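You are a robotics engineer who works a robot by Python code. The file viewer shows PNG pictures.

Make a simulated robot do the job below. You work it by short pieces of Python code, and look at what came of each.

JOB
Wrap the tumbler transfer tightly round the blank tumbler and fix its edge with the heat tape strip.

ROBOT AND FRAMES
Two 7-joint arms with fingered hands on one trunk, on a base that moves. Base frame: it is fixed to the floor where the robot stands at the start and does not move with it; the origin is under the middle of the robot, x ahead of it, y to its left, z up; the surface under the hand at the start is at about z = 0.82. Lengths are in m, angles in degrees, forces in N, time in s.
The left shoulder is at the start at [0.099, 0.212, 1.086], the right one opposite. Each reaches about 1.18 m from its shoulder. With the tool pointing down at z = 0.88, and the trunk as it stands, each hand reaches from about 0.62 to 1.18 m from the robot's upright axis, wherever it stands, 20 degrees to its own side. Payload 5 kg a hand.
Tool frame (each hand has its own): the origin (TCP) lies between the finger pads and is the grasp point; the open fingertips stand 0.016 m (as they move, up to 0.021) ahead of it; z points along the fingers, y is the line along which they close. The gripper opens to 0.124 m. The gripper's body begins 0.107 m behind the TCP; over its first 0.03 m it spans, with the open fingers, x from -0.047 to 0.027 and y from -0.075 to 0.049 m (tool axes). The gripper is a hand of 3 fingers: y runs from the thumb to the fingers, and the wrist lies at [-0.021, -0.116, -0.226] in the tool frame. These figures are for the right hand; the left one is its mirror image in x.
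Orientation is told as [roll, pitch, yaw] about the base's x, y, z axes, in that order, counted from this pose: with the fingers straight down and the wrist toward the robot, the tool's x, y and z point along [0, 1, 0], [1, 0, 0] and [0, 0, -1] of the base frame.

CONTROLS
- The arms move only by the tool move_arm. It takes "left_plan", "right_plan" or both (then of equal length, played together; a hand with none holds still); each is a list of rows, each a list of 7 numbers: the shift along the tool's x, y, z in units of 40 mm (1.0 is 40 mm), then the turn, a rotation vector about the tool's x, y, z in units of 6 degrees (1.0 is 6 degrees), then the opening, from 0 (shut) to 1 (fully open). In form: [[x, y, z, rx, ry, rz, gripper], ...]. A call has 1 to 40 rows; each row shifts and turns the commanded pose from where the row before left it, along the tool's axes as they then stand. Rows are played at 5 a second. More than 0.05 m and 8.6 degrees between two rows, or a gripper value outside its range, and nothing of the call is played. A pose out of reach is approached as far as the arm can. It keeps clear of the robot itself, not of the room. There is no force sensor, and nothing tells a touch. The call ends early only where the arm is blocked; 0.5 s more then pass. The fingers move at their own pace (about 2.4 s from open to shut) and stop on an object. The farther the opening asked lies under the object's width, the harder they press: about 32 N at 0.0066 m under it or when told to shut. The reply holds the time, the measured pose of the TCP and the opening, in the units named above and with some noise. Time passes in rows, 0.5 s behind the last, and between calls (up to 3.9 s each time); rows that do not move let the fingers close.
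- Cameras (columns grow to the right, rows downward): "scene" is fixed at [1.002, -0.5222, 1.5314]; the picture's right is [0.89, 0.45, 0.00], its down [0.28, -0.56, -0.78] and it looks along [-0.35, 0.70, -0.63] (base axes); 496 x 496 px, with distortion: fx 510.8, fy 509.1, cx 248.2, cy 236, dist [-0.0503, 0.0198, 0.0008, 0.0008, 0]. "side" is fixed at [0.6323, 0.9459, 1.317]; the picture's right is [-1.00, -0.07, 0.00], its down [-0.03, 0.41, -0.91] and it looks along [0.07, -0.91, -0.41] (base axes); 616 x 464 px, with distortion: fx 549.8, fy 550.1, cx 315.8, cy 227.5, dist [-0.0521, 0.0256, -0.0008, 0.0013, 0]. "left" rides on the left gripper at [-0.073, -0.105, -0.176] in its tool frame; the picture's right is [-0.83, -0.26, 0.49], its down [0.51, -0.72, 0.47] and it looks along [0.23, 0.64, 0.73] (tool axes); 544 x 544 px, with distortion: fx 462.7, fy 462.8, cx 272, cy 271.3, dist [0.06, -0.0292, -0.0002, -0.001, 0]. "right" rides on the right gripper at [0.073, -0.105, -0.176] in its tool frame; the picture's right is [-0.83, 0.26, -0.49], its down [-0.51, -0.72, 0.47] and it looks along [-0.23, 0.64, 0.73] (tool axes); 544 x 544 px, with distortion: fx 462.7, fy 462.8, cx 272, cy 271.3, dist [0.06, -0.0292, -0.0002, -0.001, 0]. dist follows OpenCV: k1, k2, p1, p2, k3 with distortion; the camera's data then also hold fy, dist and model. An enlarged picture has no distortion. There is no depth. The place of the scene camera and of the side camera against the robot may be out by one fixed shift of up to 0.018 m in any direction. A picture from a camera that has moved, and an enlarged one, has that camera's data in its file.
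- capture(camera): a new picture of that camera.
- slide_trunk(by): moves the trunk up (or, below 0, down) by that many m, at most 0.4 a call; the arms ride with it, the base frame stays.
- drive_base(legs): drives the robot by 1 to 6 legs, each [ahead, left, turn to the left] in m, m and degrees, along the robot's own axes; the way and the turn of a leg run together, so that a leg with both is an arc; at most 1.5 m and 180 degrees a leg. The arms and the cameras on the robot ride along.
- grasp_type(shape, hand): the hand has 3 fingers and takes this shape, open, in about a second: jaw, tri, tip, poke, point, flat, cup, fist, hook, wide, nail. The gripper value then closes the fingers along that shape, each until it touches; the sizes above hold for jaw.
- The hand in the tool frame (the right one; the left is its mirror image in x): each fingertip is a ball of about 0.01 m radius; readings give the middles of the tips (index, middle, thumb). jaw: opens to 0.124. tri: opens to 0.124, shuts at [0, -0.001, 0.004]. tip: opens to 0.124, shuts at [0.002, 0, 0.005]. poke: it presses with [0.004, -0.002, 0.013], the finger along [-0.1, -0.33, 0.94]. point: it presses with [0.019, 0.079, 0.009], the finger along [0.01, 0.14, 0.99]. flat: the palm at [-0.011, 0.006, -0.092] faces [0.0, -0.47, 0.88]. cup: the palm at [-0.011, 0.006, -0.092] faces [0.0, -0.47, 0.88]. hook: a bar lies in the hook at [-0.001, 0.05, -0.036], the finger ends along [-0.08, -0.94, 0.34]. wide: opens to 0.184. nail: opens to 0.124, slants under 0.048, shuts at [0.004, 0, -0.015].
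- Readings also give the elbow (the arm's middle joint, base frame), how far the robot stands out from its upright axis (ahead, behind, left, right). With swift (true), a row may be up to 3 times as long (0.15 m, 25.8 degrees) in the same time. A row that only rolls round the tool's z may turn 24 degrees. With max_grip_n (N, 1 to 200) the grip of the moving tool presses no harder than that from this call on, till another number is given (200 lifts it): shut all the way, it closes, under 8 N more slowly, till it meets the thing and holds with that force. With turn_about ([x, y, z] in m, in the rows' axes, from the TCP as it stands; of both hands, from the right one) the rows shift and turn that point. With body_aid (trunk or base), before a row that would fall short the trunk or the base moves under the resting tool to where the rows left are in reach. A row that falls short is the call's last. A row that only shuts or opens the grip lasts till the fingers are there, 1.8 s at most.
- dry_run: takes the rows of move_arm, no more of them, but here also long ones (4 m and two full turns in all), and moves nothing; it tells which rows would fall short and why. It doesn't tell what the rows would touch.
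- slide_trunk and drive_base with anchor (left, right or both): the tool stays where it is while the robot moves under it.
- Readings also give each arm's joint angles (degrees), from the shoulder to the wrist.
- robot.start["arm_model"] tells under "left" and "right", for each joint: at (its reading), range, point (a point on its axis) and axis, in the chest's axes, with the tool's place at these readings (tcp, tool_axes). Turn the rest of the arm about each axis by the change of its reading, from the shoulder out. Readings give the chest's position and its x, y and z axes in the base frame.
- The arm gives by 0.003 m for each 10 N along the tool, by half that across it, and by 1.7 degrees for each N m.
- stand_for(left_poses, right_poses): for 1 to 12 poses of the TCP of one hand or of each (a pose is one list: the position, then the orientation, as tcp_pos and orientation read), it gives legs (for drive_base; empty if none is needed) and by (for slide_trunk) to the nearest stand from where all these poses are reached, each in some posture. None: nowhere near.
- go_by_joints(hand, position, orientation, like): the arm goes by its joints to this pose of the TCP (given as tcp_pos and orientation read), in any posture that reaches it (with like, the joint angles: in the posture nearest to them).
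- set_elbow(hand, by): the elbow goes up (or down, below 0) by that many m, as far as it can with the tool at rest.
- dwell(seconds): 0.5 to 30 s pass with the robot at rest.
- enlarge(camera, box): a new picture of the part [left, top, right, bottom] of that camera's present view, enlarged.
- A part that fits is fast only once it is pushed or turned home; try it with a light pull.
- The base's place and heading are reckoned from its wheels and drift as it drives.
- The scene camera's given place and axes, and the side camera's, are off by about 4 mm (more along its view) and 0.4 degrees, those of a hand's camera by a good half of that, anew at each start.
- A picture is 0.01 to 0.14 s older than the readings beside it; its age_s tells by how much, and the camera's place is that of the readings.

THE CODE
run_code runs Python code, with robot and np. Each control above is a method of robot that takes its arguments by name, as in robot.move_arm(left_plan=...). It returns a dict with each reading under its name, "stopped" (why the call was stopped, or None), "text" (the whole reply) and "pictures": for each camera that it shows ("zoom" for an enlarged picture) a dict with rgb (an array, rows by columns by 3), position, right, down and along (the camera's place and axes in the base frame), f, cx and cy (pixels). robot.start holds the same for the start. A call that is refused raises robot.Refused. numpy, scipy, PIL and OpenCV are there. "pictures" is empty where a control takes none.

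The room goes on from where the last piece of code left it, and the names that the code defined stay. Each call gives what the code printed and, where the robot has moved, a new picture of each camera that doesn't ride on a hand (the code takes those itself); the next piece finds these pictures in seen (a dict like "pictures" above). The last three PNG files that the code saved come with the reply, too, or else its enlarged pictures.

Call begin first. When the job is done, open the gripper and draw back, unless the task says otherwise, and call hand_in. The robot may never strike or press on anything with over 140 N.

Request:
begin()

```text
The code runs in /workdir/runs/start0.
clock: 0.0
left_tcp_pos: [0.6673, 0.4037, 1.1636]
left_orientation: [-0.1, -0.1, -0.1]
left_finger_gap: 0.1236
left_shape: jaw
left_fingertips: [[-0.0087, 0.0711, 0.0036], [0.0162, 0.0708, 0.0046], [0.0005, -0.0713, 0.0022]]
left_joint angles: [107.0, 56.8, -20.0, 110.3, 68.8, -115.2, 31.0]
left_elbow: [0.3639, 0.6029, 1.0325]
right_tcp_pos: [0.6742, -0.1789, 1.165]
right_orientation: [0.0, 0.0, 0.0]
right_finger_gap: 0.1236
right_shape: jaw
right_fingertips: [[0.0092, 0.0708, 0.0045], [-0.016, 0.0723, 0.005], [-0.0001, -0.0721, 0.0017]]
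right_joint angles: [125.1, 43.9, -46.1, 115.7, -109.0, 114.0, -122.7]
right_elbow: [0.46, -0.5241, 1.1059]
trunk travel left (down, up): [-0.275, 0.288]
robot x, y, heading: [-0.0054, -0.0028, 0.0]
stands out: [0.77, 0.297, 0.701, 0.619]
chest position: [0.0823, -0.0005, 1.0992]
chest axes: [[0.8074, 0.0, -0.59], [0.0, 1.0, 0.0], [0.59, 0.0, 0.8074]]
at 0 s; pictures: scene, side
```

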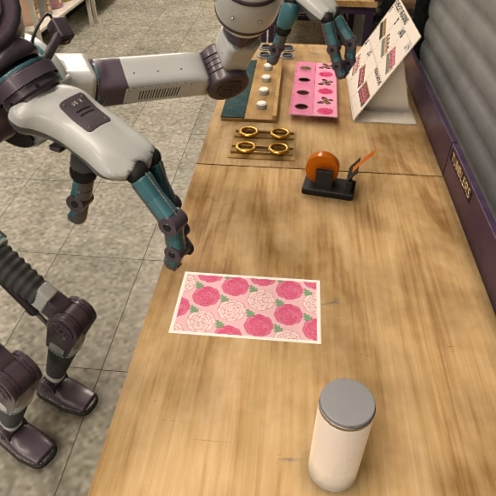

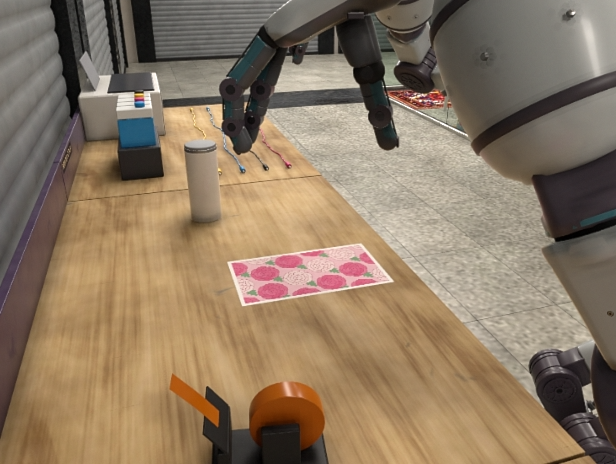

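```python
print(robot.start.keys())
print(robot.start['arm_model'])
from PIL import Image
def sv(p,name):
    Image.fromarray(np.asarray(p['rgb']).astype(np.uint8)).save(name)
for k,p in robot.start['pictures'].items():
    print(k,{a:b for a,b in p.items() if a!='rgb'})
z1=robot.enlarge(camera='scene',box=[290,130,390,230])
z2=robot.enlarge(camera='side',box=[150,344,340,464])
z3=robot.enlarge(camera='scene',box=[155,230,345,390])
```

```text
dict_keys(['stopped', 'text', 'clock', 'left_tcp_pos', 'left_orientation', 'left_finger_gap', 'left_shape', 'left_fingertips', 'left_joint angles', 'left_elbow', 'right_tcp_pos', 'right_orientation', 'right_finger_gap', 'right_shape', 'right_fingertips', 'right_joint angles', 'right_elbow', 'trunk travel left (down, up)', 'robot x, y, heading', 'stands out', 'chest position', 'chest axes', 'pictures', 'arm_model'])
{'left': {'at': [106.96, 56.81, -19.99, 110.33, 68.76, -115.17, 31.04], 'range': [[-66.0, 170.0], [-23.0, 147.0], [-147.0, 147.0], [2.0, 144.0], [-164.0, 164.0], [-115.0, 115.0], [-172.0, 172.0]], 'point': [[0.02, 0.1279, 0.0], [0.02, 0.2117, 0.0], [0.0952, 0.3318, 0.0229], [0.2705, 0.6053, 0.1117], [0.2624, 0.5653, 0.2516], [0.2076, 0.4253, 0.5116], [0.2602, 0.4253, 0.4956]], 'axis': [[0.0, -1.0, 0.0], [-0.2917, 0.0, 0.9565], [-0.5237, -0.8368, -0.1597], [0.8519, -0.5145, -0.0976], [0.1824, 0.4662, -0.8656], [-0.149, -0.8572, -0.4931], [-0.9572, -0.0001, 0.2895]], 'slides': [False, False, False, False, False, False, False], 'tcp': [0.4342, 0.404, 0.3979], 'tool_axes': [[-0.0003, 1.0, -0.0006], [0.8072, 0.0006, 0.5903], [0.5903, -0.0003, -0.8072]]}, 'right': {'at': [125.12, 43.94, -46.07, 115.73, -108.97, 114.03, -122.74], 'range': [[-66.0, 170.0], [-23.0, 147.0], [-147.0, 147.0], [2.0, 144.0], [-164.0, 164.0], [-115.0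, 115.0], [-172.0, 172.0]], 'point': [[0.02, -0.128, 0.0], [0.02, -0.2117, 0.0], [0.1045, -0.3113, 0.0595], [0.3021, -0.5251, 0.2289], [0.2864, -0.4308, 0.3391], [0.2122, -0.2001, 0.5163], [0.2649, -0.2001, 0.5004]], 'axis': [[0.0, -1.0, 0.0], [0.5753, 0.0, -0.8179], [0.589, -0.6939, 0.4143], [-0.8081, -0.4996, 0.3121], [-0.247, 0.7684, 0.5904], [-0.243, 0.5407, -0.8054], [0.9573, -0.0001, -0.289]], 'slides': [False, False, False, False, False, False, False], 'tcp': [0.4389, -0.1788, 0.4028], 'tool_axes': [[0.0001, 1.0, -0.0002], [0.8069, 0.0001, 0.5907], [0.5907, -0.0002, -0.8069]]}}
scene {'position': array([ 1.002 , -0.5222,  1.5314]), 'right': array([0.8949, 0.4463, 0.    ]), 'down': array([ 0.2808, -0.563 , -0.7773]), 'along': array([-0.3469,  0.6956, -0.6291]), 'f': 510.8, 'cx': 248.2, 'cy': 236.0, 'fy': 509.1, 'dist': array([-0.0503,  0.0198,  0.0008,  0.0008,  0.    ]), 'model': 'radial', 'age_s': 0.118}
right {'position': array([ 0.5702, -0.1056,  1.3397]), 'right': array([ 0.2622, -0.8298,  0.4926]), 'down': array([-0.7199, -0.5081, -0.4728]), 'along': array([ 0.6426, -0.2306, -0.7306]), 'f': 462.7, 'cx': 272.0, 'cy': 271.3, 'fy': 462.8, 'dist': array([ 0.06  , -0.0292, -0.0002, -0.001 ,  0.    ]), 'model': 'radial', 'age_s': 0.132}
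left {'position': array([0.5632, 0.3307, 1.3388]), 'right': array([-0.26  , -0.831 , -0.4916]), 'down': array([-0.722 ,  0.5054, -0.4725]), 'along': array([ 0.6412,  0.232 , -0.7314]), 'f': 462.7, 'cx': 272.0, 'cy': 271.3, 'fy': 462.8, 'dist': array([ 0.06  , -0.0292, -0.0002, -0.001 ,  0.    ]), 'model': 'radial', 'age_s': 0.117}
side {'position': array([0.6323, 0.9459, 1.317 ]), 'right': array([-0.9974, -0.0726,  0.    ]), 'down': array([-0.03  ,  0.4122, -0.9106]), 'along': array([ 0.0661, -0.9082, -0.4133]), 'f': 549.8, 'cx': 315.8, 'cy': 227.5, 'fy': 550.1, 'dist': array([-0.0521,  0.0256, -0.0008,  0.0013,  0.    ]), 'model': 'radial', 'age_s': 0.106}
at 0 s; pictures: 002_zoom.png, 003_zoom.png, 004_zoom.png
```

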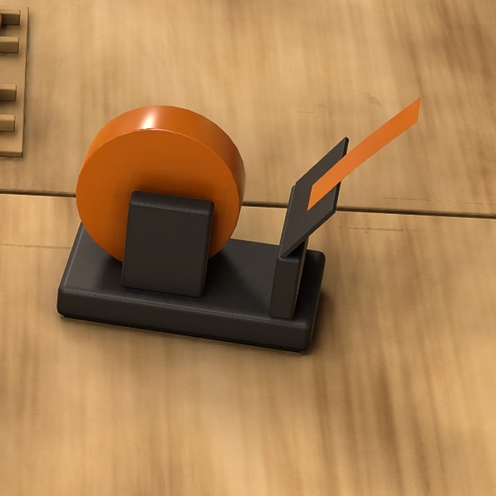

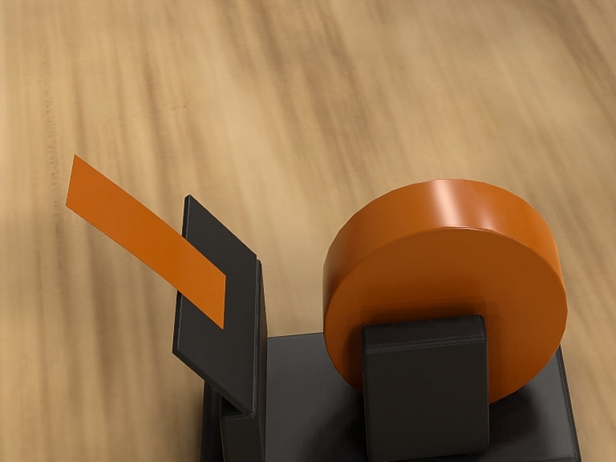

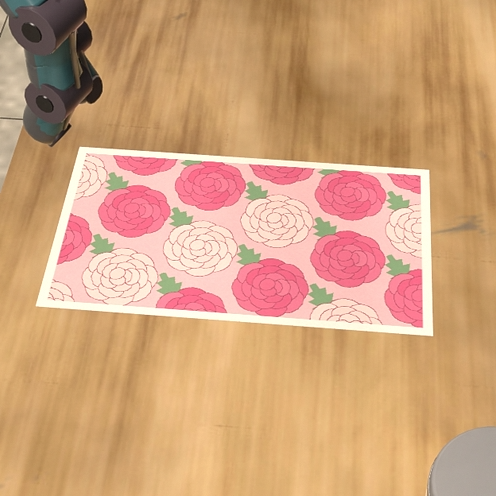

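```python
import cv2
from scipy.spatial.transform import Rotation as Rot
np.set_printoptions(precision=4,suppress=True)
def cap(c,name=None):
    r=robot.capture(camera=c); p=r['pictures'][c]
    if name: sv(p,name)
    return p
def zoom(c,box,name=None):
    r=robot.enlarge(camera=c,box=[int(b) for b in box]); p=r['pictures']['zoom']
    if name: sv(p,name)
    return p
def Kd(p):
    K=np.array([[p['f'],0,p['cx']],[0,p.get('fy',p['f']),p['cy']],[0,0,1.]])
    d=np.array(p.get('dist',np.zeros(5)) if p.get('dist',None) is not None else np.zeros(5),float)
    return K,d
def ray(p,u,v):
    K,d=Kd(p)
    x,y=cv2.undistortPoints(np.array([[[u,v]]],float),K,d)[0,0]
    r=x*np.array(p['right'])+y*np.array(p['down'])+np.array(p['along'])
    return np.array(p['position'],float),r/np.linalg.norm(r)
def onz(p,u,v,z):
    o,r=ray(p,u,v); return o+r*(z-o[2])/r[2]
def proj(p,X):
    X=np.atleast_2d(np.array(X,float)); K,d=Kd(p)
    Rm=np.array([p['right'],p['down'],p['along']])
    c=(X-np.array(p['position']))@Rm.T
    return cv2.projectPoints(c,np.zeros(3),np.zeros(3),K,d)[0][:,0,:]
def tri(*obs):
    A=np.zeros((3,3));b=np.zeros(3);rs=[]
    for p,u,v in obs:
        o,r=ray(p,u,v);M=np.eye(3)-np.outer(r,r);A+=M;b+=M@o;rs.append((o,M))
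    X=np.linalg.solve(A,b)
    return X,[round(float(np.linalg.norm(M@(X-o))),4) for o,M in rs]
S0=robot.start['pictures']
pr=cap('right','r.png'); pl=cap('left','l.png')
zt=zoom('side',[150,125,270,235],'t.png')
print({k:v for k,v in zt.items() if k!='rgb'})
```

```text
{'position': array([0.6323, 0.9459, 1.317 ]), 'right': array([-0.9974, -0.0726,  0.    ]), 'down': array([-0.03  ,  0.4122, -0.9106]), 'along': array([ 0.0661, -0.9082, -0.4133]), 'f': 2294.8, 'cx': 752.1, 'cy': 430.2, 'age_s': 0.106}
at 0 s; pictures: r.png, l.png, t.png
```

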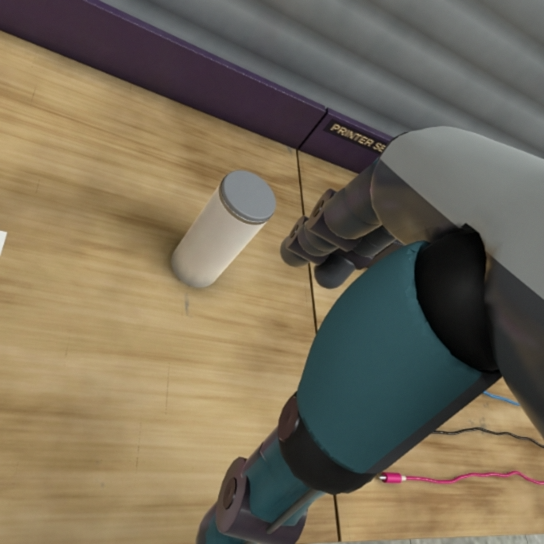

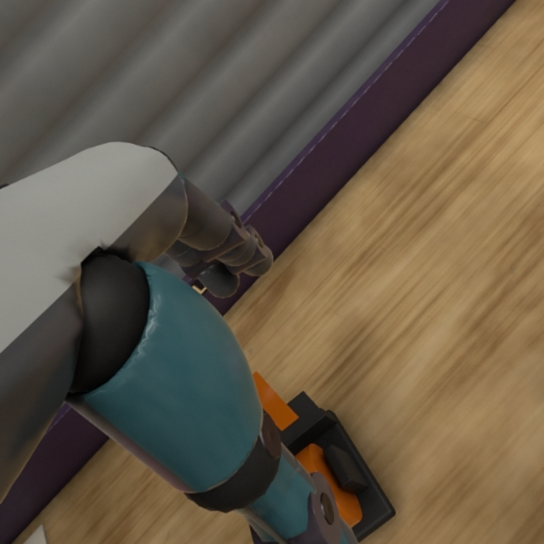

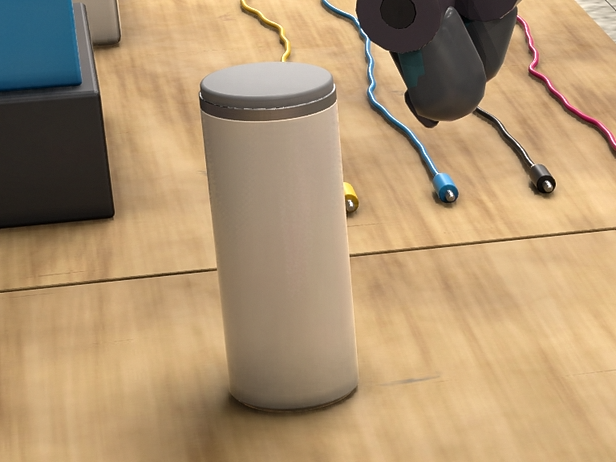

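```python
Z1=z1['pictures']['zoom'];Z2=z2['pictures']['zoom'];Z3=z3['pictures']['zoom']
Z4=zoom('side',[215,195,405,338],'z4.png')
Z5=zoom('scene',[280,370,400,496],'z5.png')
sc=S0['scene'];sd=S0['side']
for uv in [(80,147),(429,170),(433,336),(36,305)]:
    print(onz(Z3,*uv,0.82))
for uv in [(227,262),(362,243),(394,281),(243,305)]:
    print(onz(sd,*uv,0.82))
print(tri((Z3,80,147),(sd,394,281)),tri((Z3,429,170),(sd,243,305)),tri((Z3,433,336),(sd,227,262)),tri((Z3,36,305),(sd,362,243)))
print('lid',tri((sc,347,402),(zt,267,80),(pr,248,195)))
print('tape',tri((Z1,420,97),(Z2,66,205)),tri((Z1,418,121),(Z2,75,154)),tri((Z1,312,186),(Z2,223,329)),tri((Z1,308,210),(Z2,226,276)))
```

```text
[0.5467 0.1034 0.82  ]
[0.8009 0.2012 0.82  ]
[0.8594 0.0507 0.82  ]
[ 0.6045 -0.0463  0.82  ]
[0.8707 0.0264 0.82  ]
[ 0.6113 -0.0761  0.82  ]
[0.5543 0.0763 0.82  ]
[0.8105 0.1752 0.82  ]
(array([0.5548, 0.0938, 0.8306]), [0.0011, 0.0011]) (array([0.8053, 0.1909, 0.8304]), [0.0015, 0.0015]) (array([0.8637, 0.0436, 0.8296]), [0.0025, 0.0025]) (array([ 0.6113, -0.0538,  0.8311]), [0.0005, 0.0005])
lid (array([ 0.9542, -0.1594,  0.9965]), [0.0014, 0.0049, 0.0039])
tape (array([0.8036, 0.5349, 0.9511]), [0.0029, 0.0029]) (array([0.8086, 0.5119, 0.9514]), [0.0025, 0.0025]) (array([0.7615, 0.5261, 0.896 ]), [0.0027, 0.0027]) (array([0.7662, 0.5033, 0.8965]), [0.0024, 0.0024])
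at 0 s; pictures: z4.png, z5.png
```

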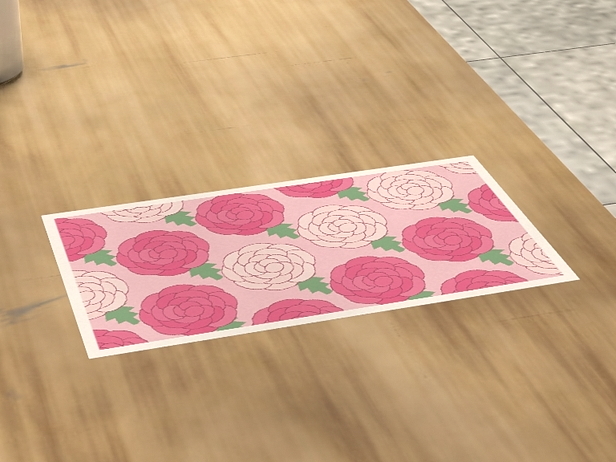

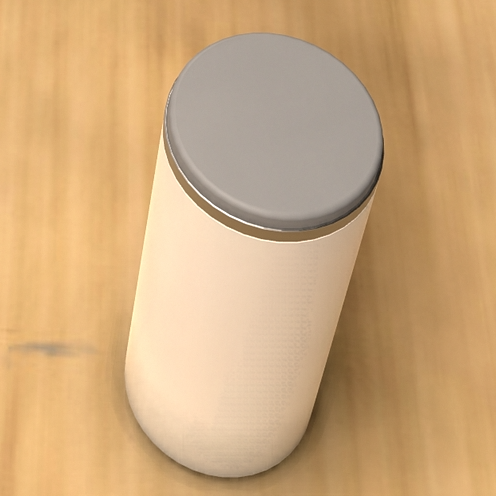

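```python
e=[onz(sc,*uv,0.8305) for uv in [(90,496),(140,340),(195,165)]]+[onz(sd,*uv,0.8305) for uv in [(320,177),(440,318),(555,452)]]
print(np.array(e))
e=np.array(e);d=np.linalg.svd(e[:,:2]-e[:,:2].mean(0))[2][0];print(np.degrees(np.arctan2(d[1],d[0])))
R0=np.array([[0,1,0],[1,0,0],[0,0,-1.]]).T
def Rof(o): return Rot.from_euler('xyz',o,degrees=True).as_matrix()@R0
def oof(R): return Rot.from_matrix(R@R0.T).as_euler('xyz',degrees=True)
def rv(v): return Rot.from_rotvec(np.radians(np.array(v,float))).as_matrix()
AM=robot.start['arm_model']
last=robot.start
def fk(h,q,chest=None,allp=False):
    m=AM[h];R=np.eye(3);t=np.zeros(3);P=[];A=[]
    for i in range(7):
        a=np.array(m['axis'][i]);a/=np.linalg.norm(a);p=np.array(m['point'][i])
        P.append(R@p+t);A.append(R@a)
        Ri=rv(a*(q[i]-m['at'][i]));t=R@(p-Ri@p)+t;R=R@Ri
    cp,cR=chest if chest is not None else (np.array(last['chest position']),np.array(last['chest axes']).T)
    pos=cR@(R@np.array(m['tcp'])+t)+cp;Rt=cR@R@np.array(m['tool_axes']).T
    if allp: return pos,Rt,np.array(P)@cR.T+cp,np.array(A)@cR.T
    return pos,Rt
for h in ['left','right']:
    print(fk(h,last[h+'_joint angles'],allp=True))
r=robot.dwell(seconds=0.5);print(r['text'])
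print(Z4['f'],[onz(Z4,*uv,0.8305) for uv in [(41,215),(474,155),(579,279),(90,358)]])
```

```text
[[ 0.6739 -0.3435  0.8305]
 [ 0.5756 -0.0909  0.8305]
 [ 0.3562  0.4578  0.8305]
 [ 0.7227 -0.4509  0.8305]
 [ 0.49    0.2067  0.8305]
 [ 0.3946  0.4727  0.8305]]
110.30878409528123
(array([0.6675, 0.4035, 1.1645]), array([[ 0.0003,  1.    , -0.0001],
       [ 1.    , -0.0003, -0.0002],
       [-0.0002, -0.0001, -1.    ]]), array([[0.0984, 0.1274, 1.0874],
       [0.0984, 0.2112, 1.0874],
       [0.1727, 0.3313, 1.0616],
       [0.3667, 0.6047, 1.03  ],
       [0.4427, 0.5648, 1.1477],
       [0.5518, 0.4249, 1.39  ],
       [0.5848, 0.4249, 1.3461]]), array([[ 0.    , -1.    ,  0.    ],
       [ 0.3282,  0.    ,  0.9446],
       [-0.5173, -0.8367,  0.1797],
       [ 0.6305, -0.5146, -0.5811],
       [-0.3633,  0.466 , -0.8068],
       [-0.4116, -0.8571, -0.3097],
       [-0.6016,  0.0003,  0.7988]]))
(array([ 0.6747, -0.1789,  1.1652]), array([[ 0.0003,  1.    ,  0.0006],
       [ 1.    , -0.0002,  0.0004],
       [ 0.0004,  0.0006, -1.    ]]), array([[ 0.0984, -0.1285,  1.0874],
       [ 0.0984, -0.2122,  1.0874],
       [ 0.2018, -0.3117,  1.0855],
       [ 0.4615, -0.5253,  1.1056],
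       [ 0.5139, -0.431 ,  1.2038],
       [ 0.5587, -0.2003,  1.3906],
       [ 0.5918, -0.2003,  1.3466]]), array([[ 0.    , -1.    ,  0.    ],
       [-0.0184,  0.    , -0.9998],
       [ 0.7205, -0.6934, -0.0133],
       [-0.4674, -0.4997,  0.7293],
       [ 0.1493,  0.7685,  0.6222],
       [-0.6716,  0.5406, -0.5066],
       [ 0.6022,  0.0002, -0.7983]]))
clock: 0.5
left_tcp_pos: [0.6673, 0.4036, 1.1636]
left_orientation: [-0.1, -0.1, -0.1]
left_finger_gap: 0.1236
left_shape: jaw
left_fingertips: [[-0.0087, 0.0711, 0.0036], [0.0162, 0.0708, 0.0046], [0.0005, -0.0713, 0.0022]]
left_joint angles: [107.0, 56.8, -20.0, 110.3, 68.8, -115.2, 31.0]
left_elbow: [0.3639, 0.6029, 1.0325]
right_tcp_pos: [0.6742, -0.1788, 1.1649]
right_orientation: [0.0, 0.0, 0.0]
right_finger_gap: 0.1238
right_shape: jaw
right_fingertips: [[0.0092, 0.0708, 0.0045], [-0.016, 0.0723, 0.005], [-0.0001, -0.0721, 0.0017]]
right_joint angles: [125.1, 43.9, -46.1, 115.7, -109.0, 114.0, -122.7]
right_elbow: [0.46, -0.5241, 1.1059]
trunk travel left (down, up): [-0.275, 0.288]
robot x, y, heading: [-0.0054, -0.0028, 0.0]
stands out: [0.77, 0.297, 0.701, 0.619]
chest position: [0.0823, -0.0005, 1.0992]
chest axes: [[0.8074, 0.0, -0.59], [0.0, 1.0, 0.0], [0.59, 0.0, 0.8074]]
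1770.8 [array([0.8656, 0.0447, 0.8305]), array([ 0.6129, -0.0537,  0.8305]), array([0.5561, 0.0967, 0.8305]), array([0.8071, 0.1946, 0.8305])]
at 1 s; pictures: scene, side
```

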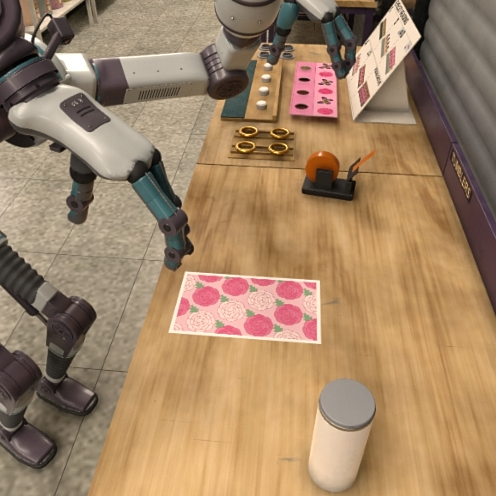

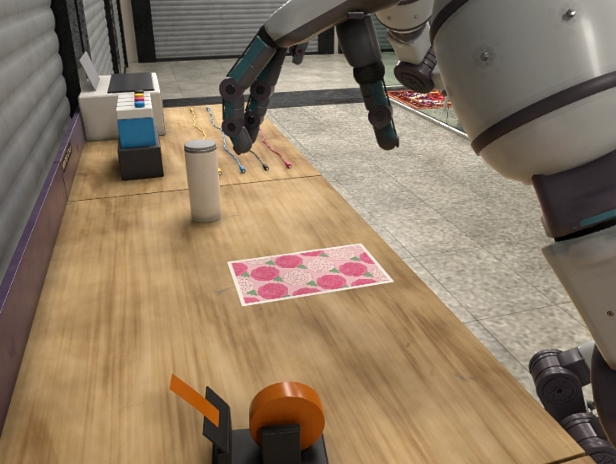

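```python
TH=21.3
RT=rv([0,0,TH])   # table frame -> base frame
def T2B(p): return np.array(p,float)@RT.T
def B2T(p): return np.array(p,float)@RT
r=robot.drive_base(legs=[[-0.111,-0.249,0],[0,0,TH]]);last=r;print(r['text'])
```

```text
clock: 4.6
left_tcp_pos: [0.3711, 0.3575, 1.1644]
left_orientation: [0.0, 0.1, 20.6]
left_finger_gap: 0.1234
left_shape: jaw
left_fingertips: [[-0.0087, 0.0711, 0.0036], [0.0162, 0.0708, 0.0046], [0.0005, -0.0713, 0.0022]]
left_joint angles: [106.9, 56.8, -20.0, 110.3, 68.8, -115.1, 31.1]
left_elbow: [0.0181, 0.4426, 1.0274]
right_tcp_pos: [0.5823, -0.1849, 1.1638]
right_orientation: [0.1, -0.1, 20.6]
right_finger_gap: 0.1238
right_shape: jaw
right_fingertips: [[0.0092, 0.0708, 0.0045], [-0.016, 0.0723, 0.005], [-0.0001, -0.0721, 0.0017]]
right_joint angles: [125.1, 43.9, -46.1, 115.7, -109.0, 114.1, -122.8]
right_elbow: [0.504, -0.5831, 1.104]
trunk travel left (down, up): [-0.275, 0.288]
robot x, y, heading: [-0.1145, -0.2543, 20.7]
stands out: [0.771, 0.297, 0.7, 0.62]
chest position: [-0.0338, -0.2251, 1.0985]
chest axes: [[0.7556, 0.2842, -0.5901], [-0.3514, 0.9362, 0.0009], [0.5527, 0.2067, 0.8073]]
at 5 s; pictures: scene, side
```

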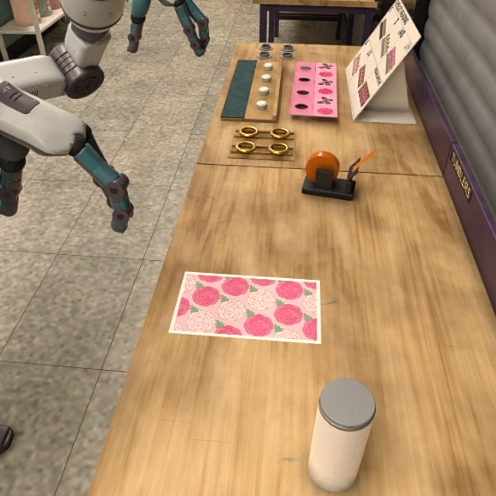

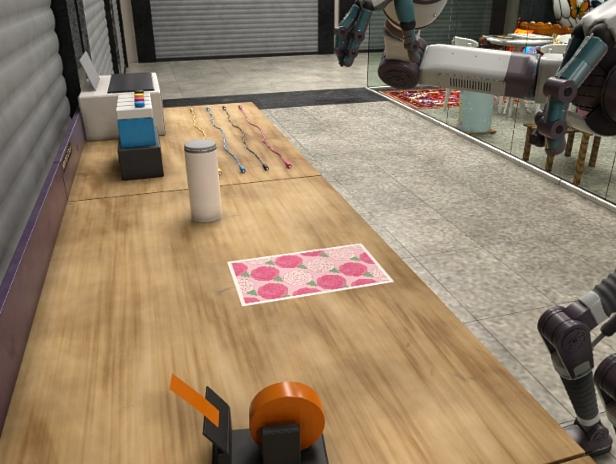

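```python
def camT(p):
    q=dict(p)
    for k in ['position','right','down','along']: q[k]=B2T(p[k])
    return q
OFF={'scene':np.zeros(3),'side':np.zeros(3)}
CAMFIX={}
def fixcam(c,p):
    q=camT(p)
    if c in CAMFIX:
        dR,dp=CAMFIX[c]
        q['position']=q['position']+dp
        for k in ['right','down','along']: q[k]=dR@q[k]
    return q
def cap(c,name=None):
    p=robot.capture(camera=c)['pictures'][c]
    if name: sv(p,name)
    return fixcam(c,p)
def zoom(c,box,name=None):
    p=robot.enlarge(camera=c,box=[int(round(b)) for b in box])['pictures']['zoom']
    if name: sv(p,name)
    return fixcam(c,p)
def RofT(o): return Rof(o)    # orientation told in the table frame
def pose(h,r=None):
    r=r or last
    return B2T(r[h+'_tcp_pos']),RT.T@Rof(r[h+'_orientation'])
def tips(h,r=None):
    r=r or last;p,R=pose(h,r);return p+np.array(r[h+'_fingertips'])@R.T
CMD={};GR={'left':1.,'right':1.}
def sync(h=None):
    for k in ([h] if h else ['left','right']): CMD[k]=pose(k)
sync()
def st(hs=('left','right')):
    for h in hs:
        p,R=pose(h);print(h,'p',p,'o',np.round(oof(R),1),'gap',last[h+'_finger_gap'],'err mm',np.round((p-CMD[h][0])*1000,1),'deg',np.round(np.degrees(Rot.from_matrix(R@CMD[h][1].T).as_rotvec()),1),'q',last[h+'_joint angles'])
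def interp(a,b,n):
    (p0,Ra,g0),(p1,Rb,g1)=a,b
    w=Rot.from_matrix(Ra.T@Rb).as_rotvec()
    return [(p0+(p1-p0)*t,Ra@Rot.from_rotvec(w*t).as_matrix(),g0+(g1-g0)*t) for t in np.arange(1,n+1)/n]
def nsteps(a,b,ds,da):
    return max(1,int(np.ceil(max(np.linalg.norm(b[0]-a[0])/ds,np.degrees(Rot.from_matrix(a[1].T@b[1]).magnitude())/da)-1e-9)))
def torows(start,seq):
    p,R=start;rows=[]
    for p1,R1,g in seq:
        rows.append([float(x) for x in list(R.T@(p1-p)/0.04)+list(np.degrees(Rot.from_matrix(R.T@R1).as_rotvec())/6)+[min(1,max(0,g))]]);p,R=p1,R1
    return rows
def play(seqs,**kw):
    global last
    n=len(next(iter(seqs.values())))
    for i in range(0,n,40):
        a={h+'_plan':torows(CMD[h],s[i:i+40]) for h,s in seqs.items()}
        r=robot.move_arm(**a,**kw);last=r
        for h,s in seqs.items():
            e=s[i:i+40][-1];CMD[h]=(e[0],e[1]);GR[h]=e[2]
        if r['stopped']:
            print('STOPPED',r['stopped']);print(r['text'][:600])
            for h in seqs: sync(h)
            return False
    return True
def tgt(h,p=None,o=None,g=None,d=None,R=None):
    P=np.array(p,float) if p is not None else CMD[h][0].copy()
    if d is not None: P=P+np.array(d,float)
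    Rr=R if R is not None else (Rof(o) if o is not None else CMD[h][1])
    return (P,Rr,GR[h] if g is None else g)
def go(h,p=None,o=None,g=None,d=None,R=None,ds=0.025,da=6,n=None,show=True,**kw):
    a=(*CMD[h],GR[h]);b=tgt(h,p,o,g,d,R)
    ok=play({h:interp(a,b,n or nsteps(a,b,ds,da))},**kw)
    if show: st([h])
    return ok
def dry(h,p=None,o=None,d=None,R=None):
    a=(*CMD[h],GR[h]);b=tgt(h,p,o,None,d,R)
    r=robot.dry_run(**{h+'_plan':torows(CMD[h],interp(a,b,min(40,nsteps(a,b,0.04,8))))});print(r['text'])
st()
dry('right',[0.56,-0.30,1.0],[0,0,0])
go('right',[0.56,-0.30,1.0],[0,0,0])
c1=cap('right','r.png')
```

```text
left p [0.4756 0.1983 1.1644] o [ 0.   0.1 -0.7] gap 0.1234 err mm [0. 0. 0.] deg [0. 0. 0.] q [106.9, 56.8, -20.0, 110.3, 68.8, -115.1, 31.1]
right p [ 0.4754 -0.3838  1.1638] o [ 0.1 -0.1 -0.7] gap 0.1238 err mm [0. 0. 0.] deg [0. 0. 0.] q [125.1, 43.9, -46.1, 115.7, -109.0, 114.1, -122.8]
every row is in reach
right fingertips at the last pose, as now bent (base frame): [[0.693, -0.041, 0.996], [0.703, -0.064, 0.995], [0.563, -0.102, 0.999]]
right p [ 0.5604 -0.2992  1.0008] o [-0.3  0.1 -0.4] gap 0.1238 err mm [0.4 0.8 0.8] deg [-0.3  0.1 -0.4] q [121.4, 40.7, -66.5, 112.8, -120.3, 96.0, -116.6]
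at 7 s; pictures: scene, side, r.png
```

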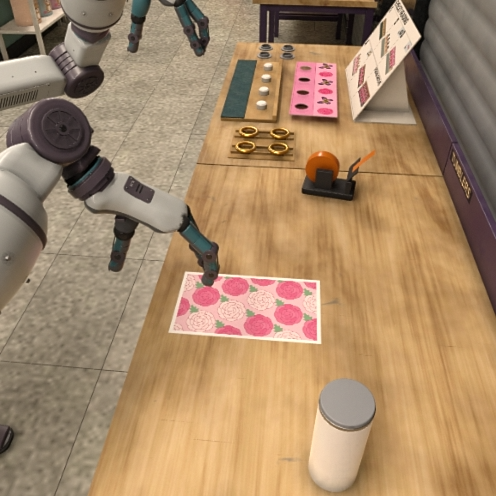

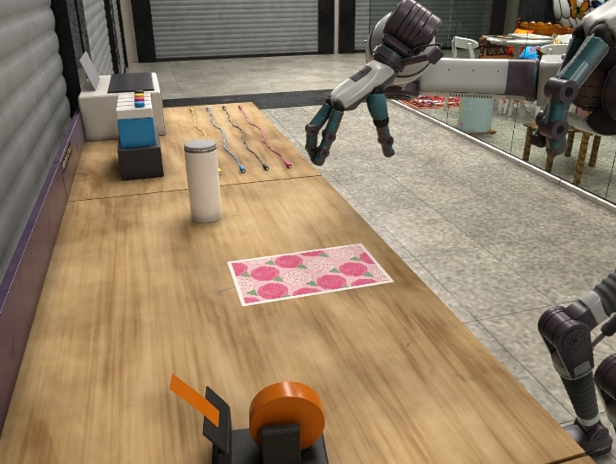

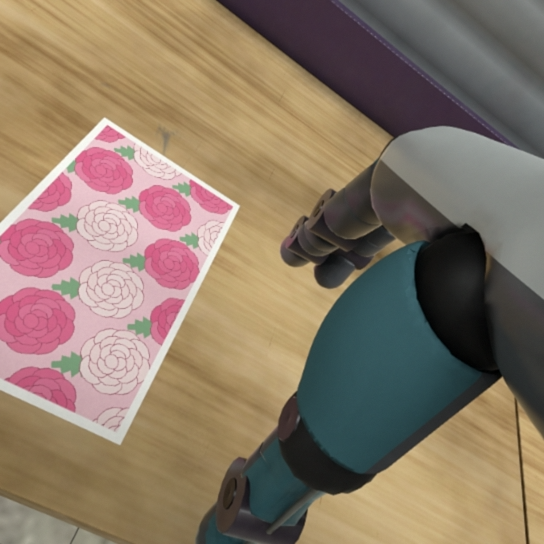

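```python
views=[]
def addview(h):
    global last
    last=robot.dwell(seconds=0.5)
    p=cap(h);views.append((h,p,pose(h)));return p
for p,o in [([0.58,-0.34,1.08],[0,0,0]),([0.60,-0.33,1.02],[0,-10,25]),([0.62,-0.26,0.97],[0,0,-25]),([0.60,-0.36,0.96],[15,-20,10]),([0.70,-0.30,1.05],[0,10,0])]:
    ok=go('right',p,o)
    addview('right')
go('right',[0.50,-0.42,1.05],[0,0,0])
for p,o in [([0.58,-0.04,1.08],[0,0,0]),([0.60,-0.05,1.02],[0,-10,-25]),([0.62,-0.12,0.97],[0,0,25]),([0.60,-0.02,0.96],[-15,-20,-10]),([0.70,-0.08,1.05],[0,10,0])]:
    ok=go('left',p,o)
    addview('left')
go('left',[0.50,0.08,1.05],[0,0,0])
im=np.vstack([np.hstack([cv2.resize(np.asarray(v[1]['rgb']),(272,272)) for v in views[i*5:i*5+5]]) for i in range(2)])
Image.fromarray(im).save('m.png')
```

```text
right p [ 0.5803 -0.3393  1.0803] o [-0.2  0.2 -0.4] gap 0.1238 err mm [0.3 0.7 0.3] deg [-0.2  0.2 -0.4] q [126.7, 41.6, -63.1, 106.3, -115.0, 97.9, -123.8]
right p [ 0.601  -0.3288  1.0216] o [  0.  -10.1  25.2] gap 0.1238 err mm [1.  1.2 1.6] deg [ 0.  -0.1  0.2] q [116.6, 48.0, -60.6, 109.9, -114.3, 73.4, -146.8]
right p [ 0.6185 -0.2595  0.9707] o [  0.    0.2 -24.8] gap 0.1238 err mm [-1.5  0.5  0.7] deg [0.1 0.2 0.2] q [125.1, 29.9, -74.9, 101.0, -126.2, 104.8, -94.6]
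right p [ 0.5992 -0.3589  0.9599] o [ 14.6 -20.1  10.1] gap 0.1238 err mm [-0.8  1.1 -0.1] deg [-0.4 -0.2 -0. ] q [111.8, 59.3, -67.7, 117.6, -126.7, 53.2, -123.3]
right p [ 0.6985 -0.2966  1.0511] o [ 0.1 10.3 -0.1] gap 0.1239 err mm [-1.5  3.4  1.1] deg [ 0.1  0.3 -0.1] q [132.4, 28.9, -74.3, 78.2, -108.2, 91.3, -133.8]
right p [ 0.4995 -0.4205  1.0526] o [0.  0.  0.2] gap 0.1239 err mm [-0.5 -0.5  2.6] deg [-0.  -0.   0.2] q [130.5, 58.0, -69.2, 120.2, -108.0, 91.4, -121.8]
left p [ 0.5798 -0.0386  1.0783] o [ 0.2 -0.2 -0.1] gap 0.1234 err mm [-0.2  1.4 -1.7] deg [ 0.2 -0.2 -0.1] q [119.2, 41.7, -52.8, 107.7, 60.5, -103.2, 52.3]
left p [ 0.6013 -0.0482  1.0193] o [ -0.1 -10.4 -25. ] gap 0.1234 err mm [ 1.3  1.8 -0.7] deg [-0.3 -0.3 -0. ] q [107.8, 47.7, -48.8, 111.0, 62.8, -78.9, 29.7]
left p [ 0.6205 -0.1174  0.9695] o [-0.1 -0.3 24.8] gap 0.1234 err mm [ 0.5  2.6 -0.5] deg [ 0.  -0.3 -0.2] q [117.3, 30.7, -64.9, 102.5, 46.7, -109.9, 80.3]
left p [ 0.6014 -0.0192  0.9583] o [-14.6 -20.3 -10.4] gap 0.1234 err mm [ 1.4  0.8 -1.7] deg [ 0.3 -0.4 -0.3] q [103.2, 60.7, -57.7, 117.9, 54.0, -55.0, 52.2]
left p [ 0.6999 -0.0811  1.0476] o [-0.1  9.9 -0.2] gap 0.1234 err mm [-0.1 -1.1 -2.4] deg [-0.1 -0.1 -0.2] q [127.5, 30.5, -66.0, 79.7, 66.3, -95.5, 44.1]
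left p [0.4969 0.0835 1.0486] o [-0.3  0.2  0. ] gap 0.1235 err mm [-3.1  3.5 -1.4] deg [-0.3  0.2  0. ] q [119.5, 63.9, -57.1, 120.3, 71.0, -92.8, 51.3]
at 39 s; pictures: scene, side, m.png
```

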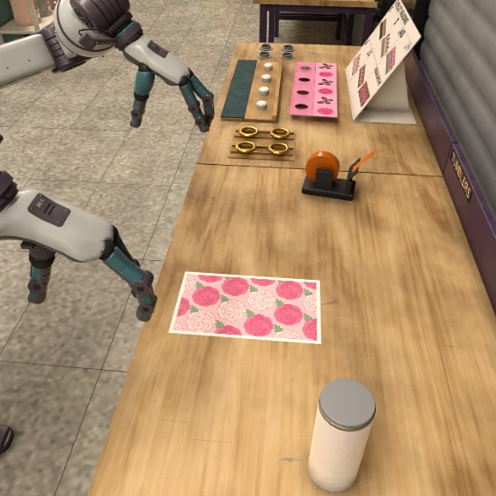

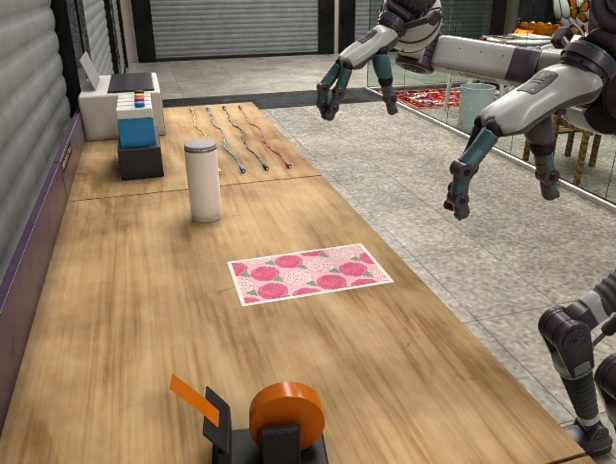

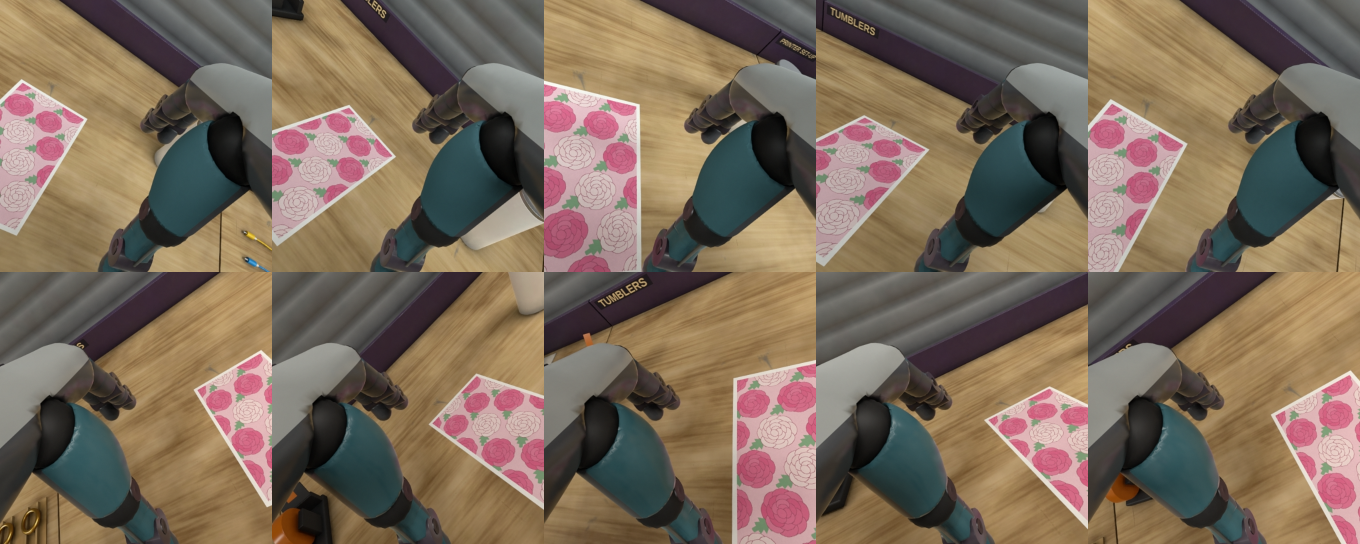

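```python
from scipy.optimize import least_squares
from scipy.ndimage import map_coordinates,gaussian_filter
fx={'scene':camT(Z3),'side':camT(Z4)}
print([onz(c1,*uv,0.82) for uv in [(105,118),(240,206),(120,444)]])
def corners(s):
    u,v,z,a,L,W=s;c,sn=np.cos(a),np.sin(a)
    return np.array([[u+c*x-sn*y,v+sn*x+c*y,z] for x,y in [(-L/2,-W/2),(L/2,-W/2),(L/2,W/2),(-L/2,W/2)]])
def edgepts(p,C,rng=14):
    im=np.asarray(p['rgb']).astype(float);B=gaussian_filter(im[...,2],0.7);H,Wd=B.shape;out=[]
    cen=proj(p,C.mean(0))[0]
    for i in range(4):
        for t in np.linspace(0.08,0.92,15):
            X=C[i]*(1-t)+C[(i+1)%4]*t;a,b=proj(p,[X,X+(C[(i+1)%4]-C[i])*0.01])
            n=np.array([-(b-a)[1],(b-a)[0]]);n/=np.linalg.norm(n)
            if n@(cen-a)<0:n=-n
            s=np.arange(-rng,rng+.01,.25);P=a+np.outer(s,n)
            if P.min()<3 or P[:,0].max()>Wd-4 or P[:,1].max()>H-4: continue
            v=map_coordinates(B,[P[:,1],P[:,0]],order=1);g=np.gradient(v)
            k=np.where(g>0.5*g.max())[0][0]
            while k+1<len(g) and g[k+1]>=g[k]:k+=1
            lo,hi=max(0,k-5),min(len(g),k+6);w=np.clip(g[lo:hi],0,None)
            if g[k]<3: continue
            out.append((i,a+n*(w@s[lo:hi]/w.sum())))
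    return out
def adj(p,c,x,tp=None):
    q=dict(p)
    if c in('left','right'):
        Rt=tp[1];dR=Rt@rv(x[3:])@Rt.T;dp=Rt@x[:3]
    else: dR=rv(x[3:]);dp=x[:3]
    q['position']=p['position']+dp
    for k in ['right','down','along']:q[k]=dR@p[k]
    return q
sF=np.array([0.688,-0.192,0.8305,0,0.27,0.16])
cc=np.array([onz(c1,*uv,0.82) for uv in [(105,118),(240,206),(120,444)]])
sH=np.array([(cc[1,0]+cc[2,0])/2,(cc[0,1]+cc[1,1])/2,0.82,0,0.27,0.16])
obs=[(c,fx[c],None,edgepts(fx[c],corners(sF))) for c in fx]+[(h,p,tp,edgepts(p,corners(sH))) for h,p,tp in views]
names=['left','right','scene','side']
def res(x,prior=True):
    C=corners(x[:6]);out=[]
    for c,p,tp,E in obs:
        j=6+6*names.index(c);xx=x[j:j+6].copy()
        if c in fx: xx[:3]+=x[30:33]
        q=adj(p,c,xx,tp)
        for i,uv in E:
            X=onz(q,*uv,x[2]);d=C[(i+1)%4]-C[i];d/=np.linalg.norm(d)
            out.append(np.cross(X-C[i],d)[2]/0.001)
    if prior:
        for k in range(4):
            s=(0.002,0.22) if k<2 else (0.004,0.4)
            out+=list(3*x[6+6*k:9+6*k]/s[0])+list(3*x[9+6*k:12+6*k]/s[1])
        out+=list(3*x[30:33]/0.012)
    return np.array(out)
x0=np.r_[sH,np.zeros(27)]
sol=least_squares(res,x0,loss='soft_l1',x_scale=np.r_[[.01]*6,([.01]*3+[1]*3)*4,[.01]*3]);x=sol.x
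print(x[:6],x[6:30].reshape(4,6),x[30:]);rr=res(x,False);print(len(rr),np.median(abs(rr)),np.percentile(abs(rr),90))
```

```text
[array([ 0.8268, -0.1198,  0.82  ]), array([ 0.8253, -0.2809,  0.82  ]), array([ 0.553 , -0.2777,  0.82  ])]
[ 0.6829 -0.1971  0.8215 -0.0105  0.2704  0.1604] [[ 0.0007 -0.0002 -0.0009 -0.3743 -0.0135  0.2899]
 [ 0.0008 -0.0023 -0.0001  0.1675  0.0017  0.0662]
 [-0.0001 -0.0003 -0.     -0.039   0.0615 -0.2416]
 [-0.0001 -0.0001 -0.0003  0.171  -0.1761 -0.2842]] [-0.0021 -0.0069 -0.0051]
449 0.24884094105706145 1.3099609364548186
at 39 s; pictures: none, as the robot has not moved
```

```python
for it in range(2):
    o2=[]
    for c,p,tp,E in obs:
        j=6+6*names.index(c);xx=x[j:j+6].copy()
        if c in fx: xx[:3]+=x[30:33]
        o2.append((c,p,tp,edgepts(adj(p,c,xx,tp),corners(x[:6]),6)))
    obs=o2
    sol=least_squares(res,x,loss='soft_l1',f_scale=0.5,x_scale=np.r_[[.01]*6,([.01]*3+[1]*3)*4,[.01]*3]);x=sol.x
print(x[:6],x[6:30].reshape(4,6),x[30:]);rr=res(x,False);print(len(rr),np.median(abs(rr)),np.percentile(abs(rr),90))
XC={c:x[6+6*i:12+6*i].copy() for i,c in enumerate(names)}
for c in fx: XC[c][:3]+=x[30:33]
SH0=x[:6].copy()
def fixcam(c,p):
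    return adj(camT(p),c,XC[c],pose(c) if c in('left','right') else None)
ZT=SH0[2]
scc=fixcam('scene',sc);sdc=fixcam('side',sd)
print('edge',[onz(scc,*uv,ZT) for uv in [(90,496),(140,340),(195,165)]])
z1c,z2c,ztc,z5c=fixcam('scene',Z1),fixcam('side',Z2),camT(zt),camT(Z5)
print('tape',tri((z1c,420,97),(z2c,66,205)),tri((z1c,418,121),(z2c,75,154)),tri((z1c,312,186),(z2c,223,329)),tri((z1c,308,210),(z2c,226,276)))
zt2=zoom('side',[150,125,270,235]);z52=zoom('scene',[280,370,400,496])
print('lid',tri((zt2,267,80),(z52,275,127)))
ze=zoom('side',[330,190,490,350],'e.png');ze2=zoom('scene',[110,240,230,360],'e2.png')
```

```text
[ 0.6831 -0.1972  0.8217 -0.0111  0.2703  0.1603] [[ 0.0007 -0.0001 -0.001  -0.3888 -0.011   0.3593]
 [ 0.0007 -0.0023 -0.0001  0.146   0.0024  0.0891]
 [-0.0002 -0.0002 -0.     -0.0149  0.0676 -0.2692]
 [ 0.0001 -0.0001 -0.0002  0.1614 -0.1957 -0.3092]] [-0.0021 -0.0073 -0.0053]
449 0.22915145179634278 1.3584867833870338
edge [array([ 0.5001, -0.5698,  0.8217]), array([ 0.5015, -0.2975,  0.8217]), array([0.4992, 0.2962, 0.8217])]
tape (array([0.9425, 0.1991, 0.9443]), [0.0002, 0.0002]) (array([0.9387, 0.176 , 0.9446]), [0.0003, 0.0003]) (array([0.9002, 0.2071, 0.8891]), [0.0002, 0.0002]) (array([0.8962, 0.1842, 0.8896]), [0.0002, 0.0002])
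lid (array([ 0.8283, -0.504 ,  0.9903]), [0.001, 0.001])
at 39 s; pictures: e.png, e2.png
```

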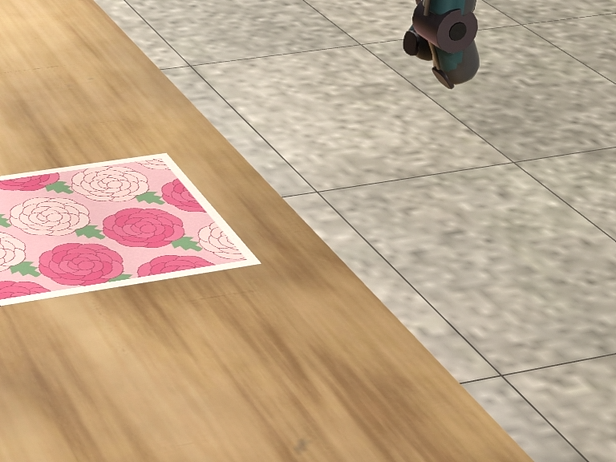

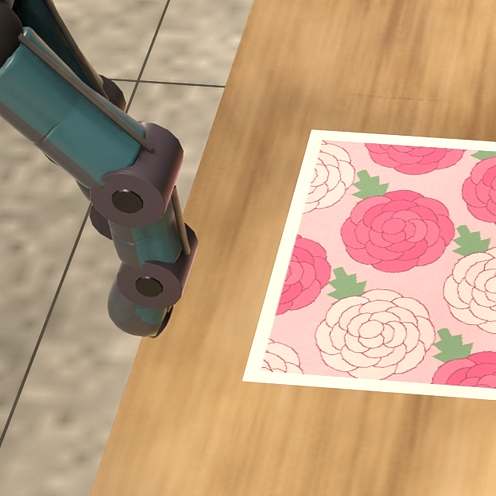

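```python
print([onz(ze,*uv,ZT) for uv in [(95,0),(282,197),(535,462)]],[onz(ze2,*uv,ZT) for uv in [(253,0),(90,496)]])
# tumbler radius from tangent rays
def dist_axis(p,uv,c,ax):
    o,r=ray(p,*uv);n=np.cross(r,ax);n/=np.linalg.norm(n);return (np.array(c)-o)@n
def rowedges(p,y,x0,x1):
    im=np.asarray(p['rgb']).astype(float)[y-1:y+2].mean(0);s=(im[:,2]/im[:,0])
    g=np.gradient(gaussian_filter(s,1));return x0+np.argmax(g[x0:x0+40]),x1+np.argmin(g[x1:x1+40])
for y in (200,250,330):
    a,b=rowedges(zt2,y,195,320);print(a,b,[dist_axis(zt2,(k,y),[0.8283,-0.504,0.9],[0,0,1]) for k in (a,b)])
print([dist_axis(z52,uv,[0.8283,-0.504,0.9],[0,0,1]) for uv in [(147,230),(131,335),(364,230),(333,350)]])
def zat(c,X,half,name=None):
    p=scc if c=='scene' else sdc;u,v=proj(p,X)[0];d=(np.array(X)-p['position'])@p['along'];h=half*p['f']/d
    H,W=np.asarray(p['rgb']).shape[:2];hw=h*(W/H)
    u=min(max(u,hw),W-hw);v=min(max(v,h),H-h)
    return zoom(c,[u-hw,v-h,u+hw,v+h],name)
go('right',[0.66,-0.25,0.92],[0,0,0])
a=zat('side',[0.62,-0.25,1.0],0.17,'a.png')
go('right',g=0.0);go('right',n=4,show=False)
b=zat('side',[0.62,-0.25,1.0],0.17,'b.png');print(last['right_fingertips'])
c=zat('scene',[0.64,-0.25,0.97],0.12,'c.png')
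```

```text
[array([ 0.4943, -0.5758,  0.8217]), array([ 0.4987, -0.1906,  0.8217]), array([0.5013, 0.1053, 0.8217])] [array([ 0.4995, -0.0192,  0.8217]), array([ 0.4981, -0.3416,  0.8217])]
212 351 [np.float64(0.03215019401666497), np.float64(-0.03796984680775852)]
218 349 [np.float64(0.031790623060491116), np.float64(-0.03490006712030491)]
228 355 [np.float64(0.030996398092374505), np.float64(-0.03467872819459998)]
[np.float64(0.03296931055122426), np.float64(0.03304483369001945), np.float64(-0.03422327244846558), np.float64(-0.03504709259857847)]
right p [ 0.6574 -0.2483  0.9201] o [-0.1  0.1  0.2] gap 0.1239 err mm [-2.6  1.7  0.1] deg [-0.1  0.1  0.2] q [122.5, 32.9, -78.7, 97.5, -124.4, 82.6, -117.3]
right p [ 0.6575 -0.2482  0.9201] o [0.  0.  0.2] gap 0.0568 err mm [-2.5  1.8  0.1] deg [-0.   0.   0.2] q [122.5, 32.9, -78.7, 97.5, -124.6, 82.4, -117.3]
[[0.0086, 0.0649, 0.0064], [-0.016, 0.0056, 0.0053], [0.0, -0.0217, 0.0037]]
at 50 s; pictures: scene, side, a.png, b.png, c.png
```

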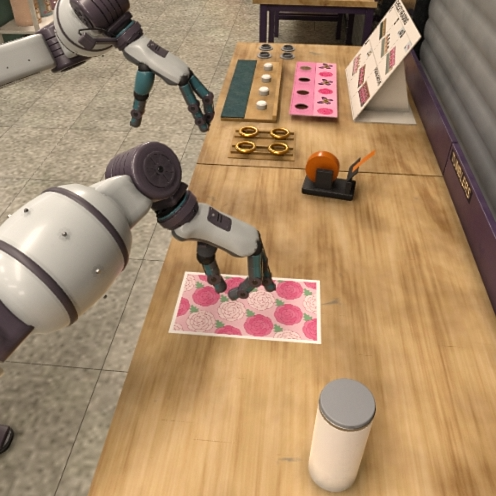

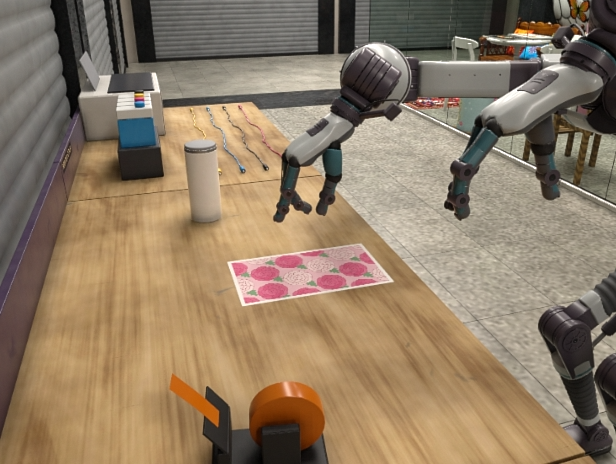

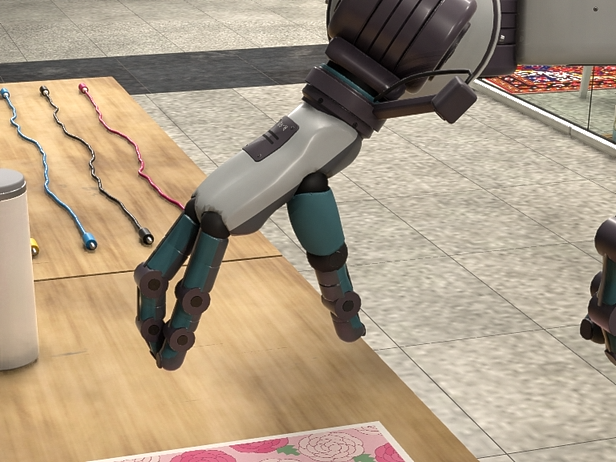

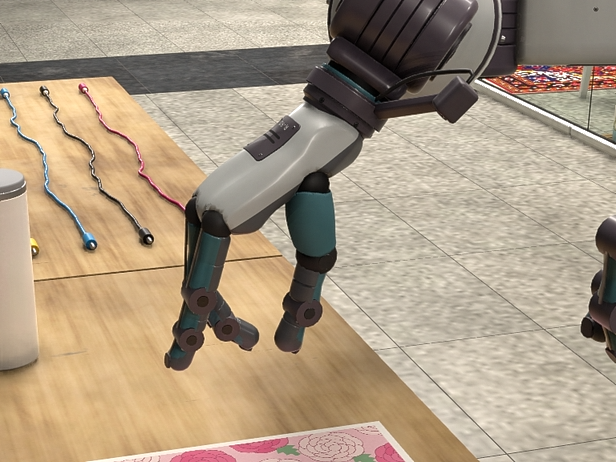

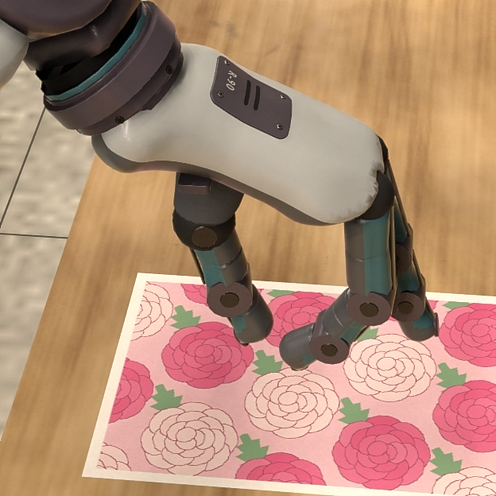

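```python
def wait(s=1.0):
    global last
    last=robot.dwell(seconds=s)
def ft(h): print(h,last[h+'_shape'],last[h+'_finger_gap'],last[h+'_fingertips'])
wait(1);ft('right')
go('right',g=1.0,show=False);wait(1);ft('right')
for g in [0.9,0.8,0.7,0.6,0.5,0.4,0.3,0.2,0.1,0.0]:
    go('right',g=g,show=False);ft('right')
b=zat('side',[0.62,-0.25,1.0],0.17,'b.png')
```

```text
right jaw 0.0177 [[0.008, 0.0345, 0.0049], [-0.016, 0.0056, 0.0053], [0.0, -0.0159, 0.0029]]
right jaw 0.1226 [[0.0089, 0.0707, 0.0036], [-0.0168, 0.072, 0.0045], [-0.0002, -0.0731, 0.001]]
right jaw 0.111 [[0.0081, 0.0648, 0.0053], [-0.0162, 0.0661, 0.0053], [0.0002, -0.0664, 0.0032]]
right jaw 0.1008 [[0.0088, 0.0589, 0.0049], [-0.0165, 0.0591, 0.0053], [-0.0004, -0.0597, 0.004]]
right jaw 0.0824 [[0.0087, 0.0503, 0.0045], [-0.015, 0.0514, 0.0047], [-0.0008, -0.0501, 0.0037]]
right jaw 0.0738 [[0.0085, 0.0468, 0.0048], [-0.0157, 0.0472, 0.0042], [0.0, -0.0466, 0.0035]]
right jaw 0.0615 [[0.0083, 0.041, 0.0056], [-0.0149, 0.0412, 0.005], [0.0, -0.0418, 0.0038]]
right jaw 0.0498 [[0.0082, 0.0342, 0.0049], [-0.0157, 0.0344, 0.0051], [-0.0004, -0.0347, 0.003]]
right jaw 0.0365 [[0.0082, 0.0281, 0.0047], [-0.0163, 0.028, 0.0046], [0.0001, -0.0286, 0.0025]]
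right jaw 0.0236 [[0.0084, 0.0214, 0.0045], [-0.0158, 0.0218, 0.0052], [0.0001, -0.0228, 0.0043]]
right jaw 0.0094 [[0.0087, 0.0107, 0.0028], [-0.0158, 0.0115, 0.0026], [0.0004, -0.0055, 0.0006]]
right jaw 0.0001 [[0.0083, 0.0067, 0.0051], [-0.016, 0.0057, 0.0043], [-0.0001, -0.0059, 0.0026]]
at 67 s; pictures: scene, side, b.png
```

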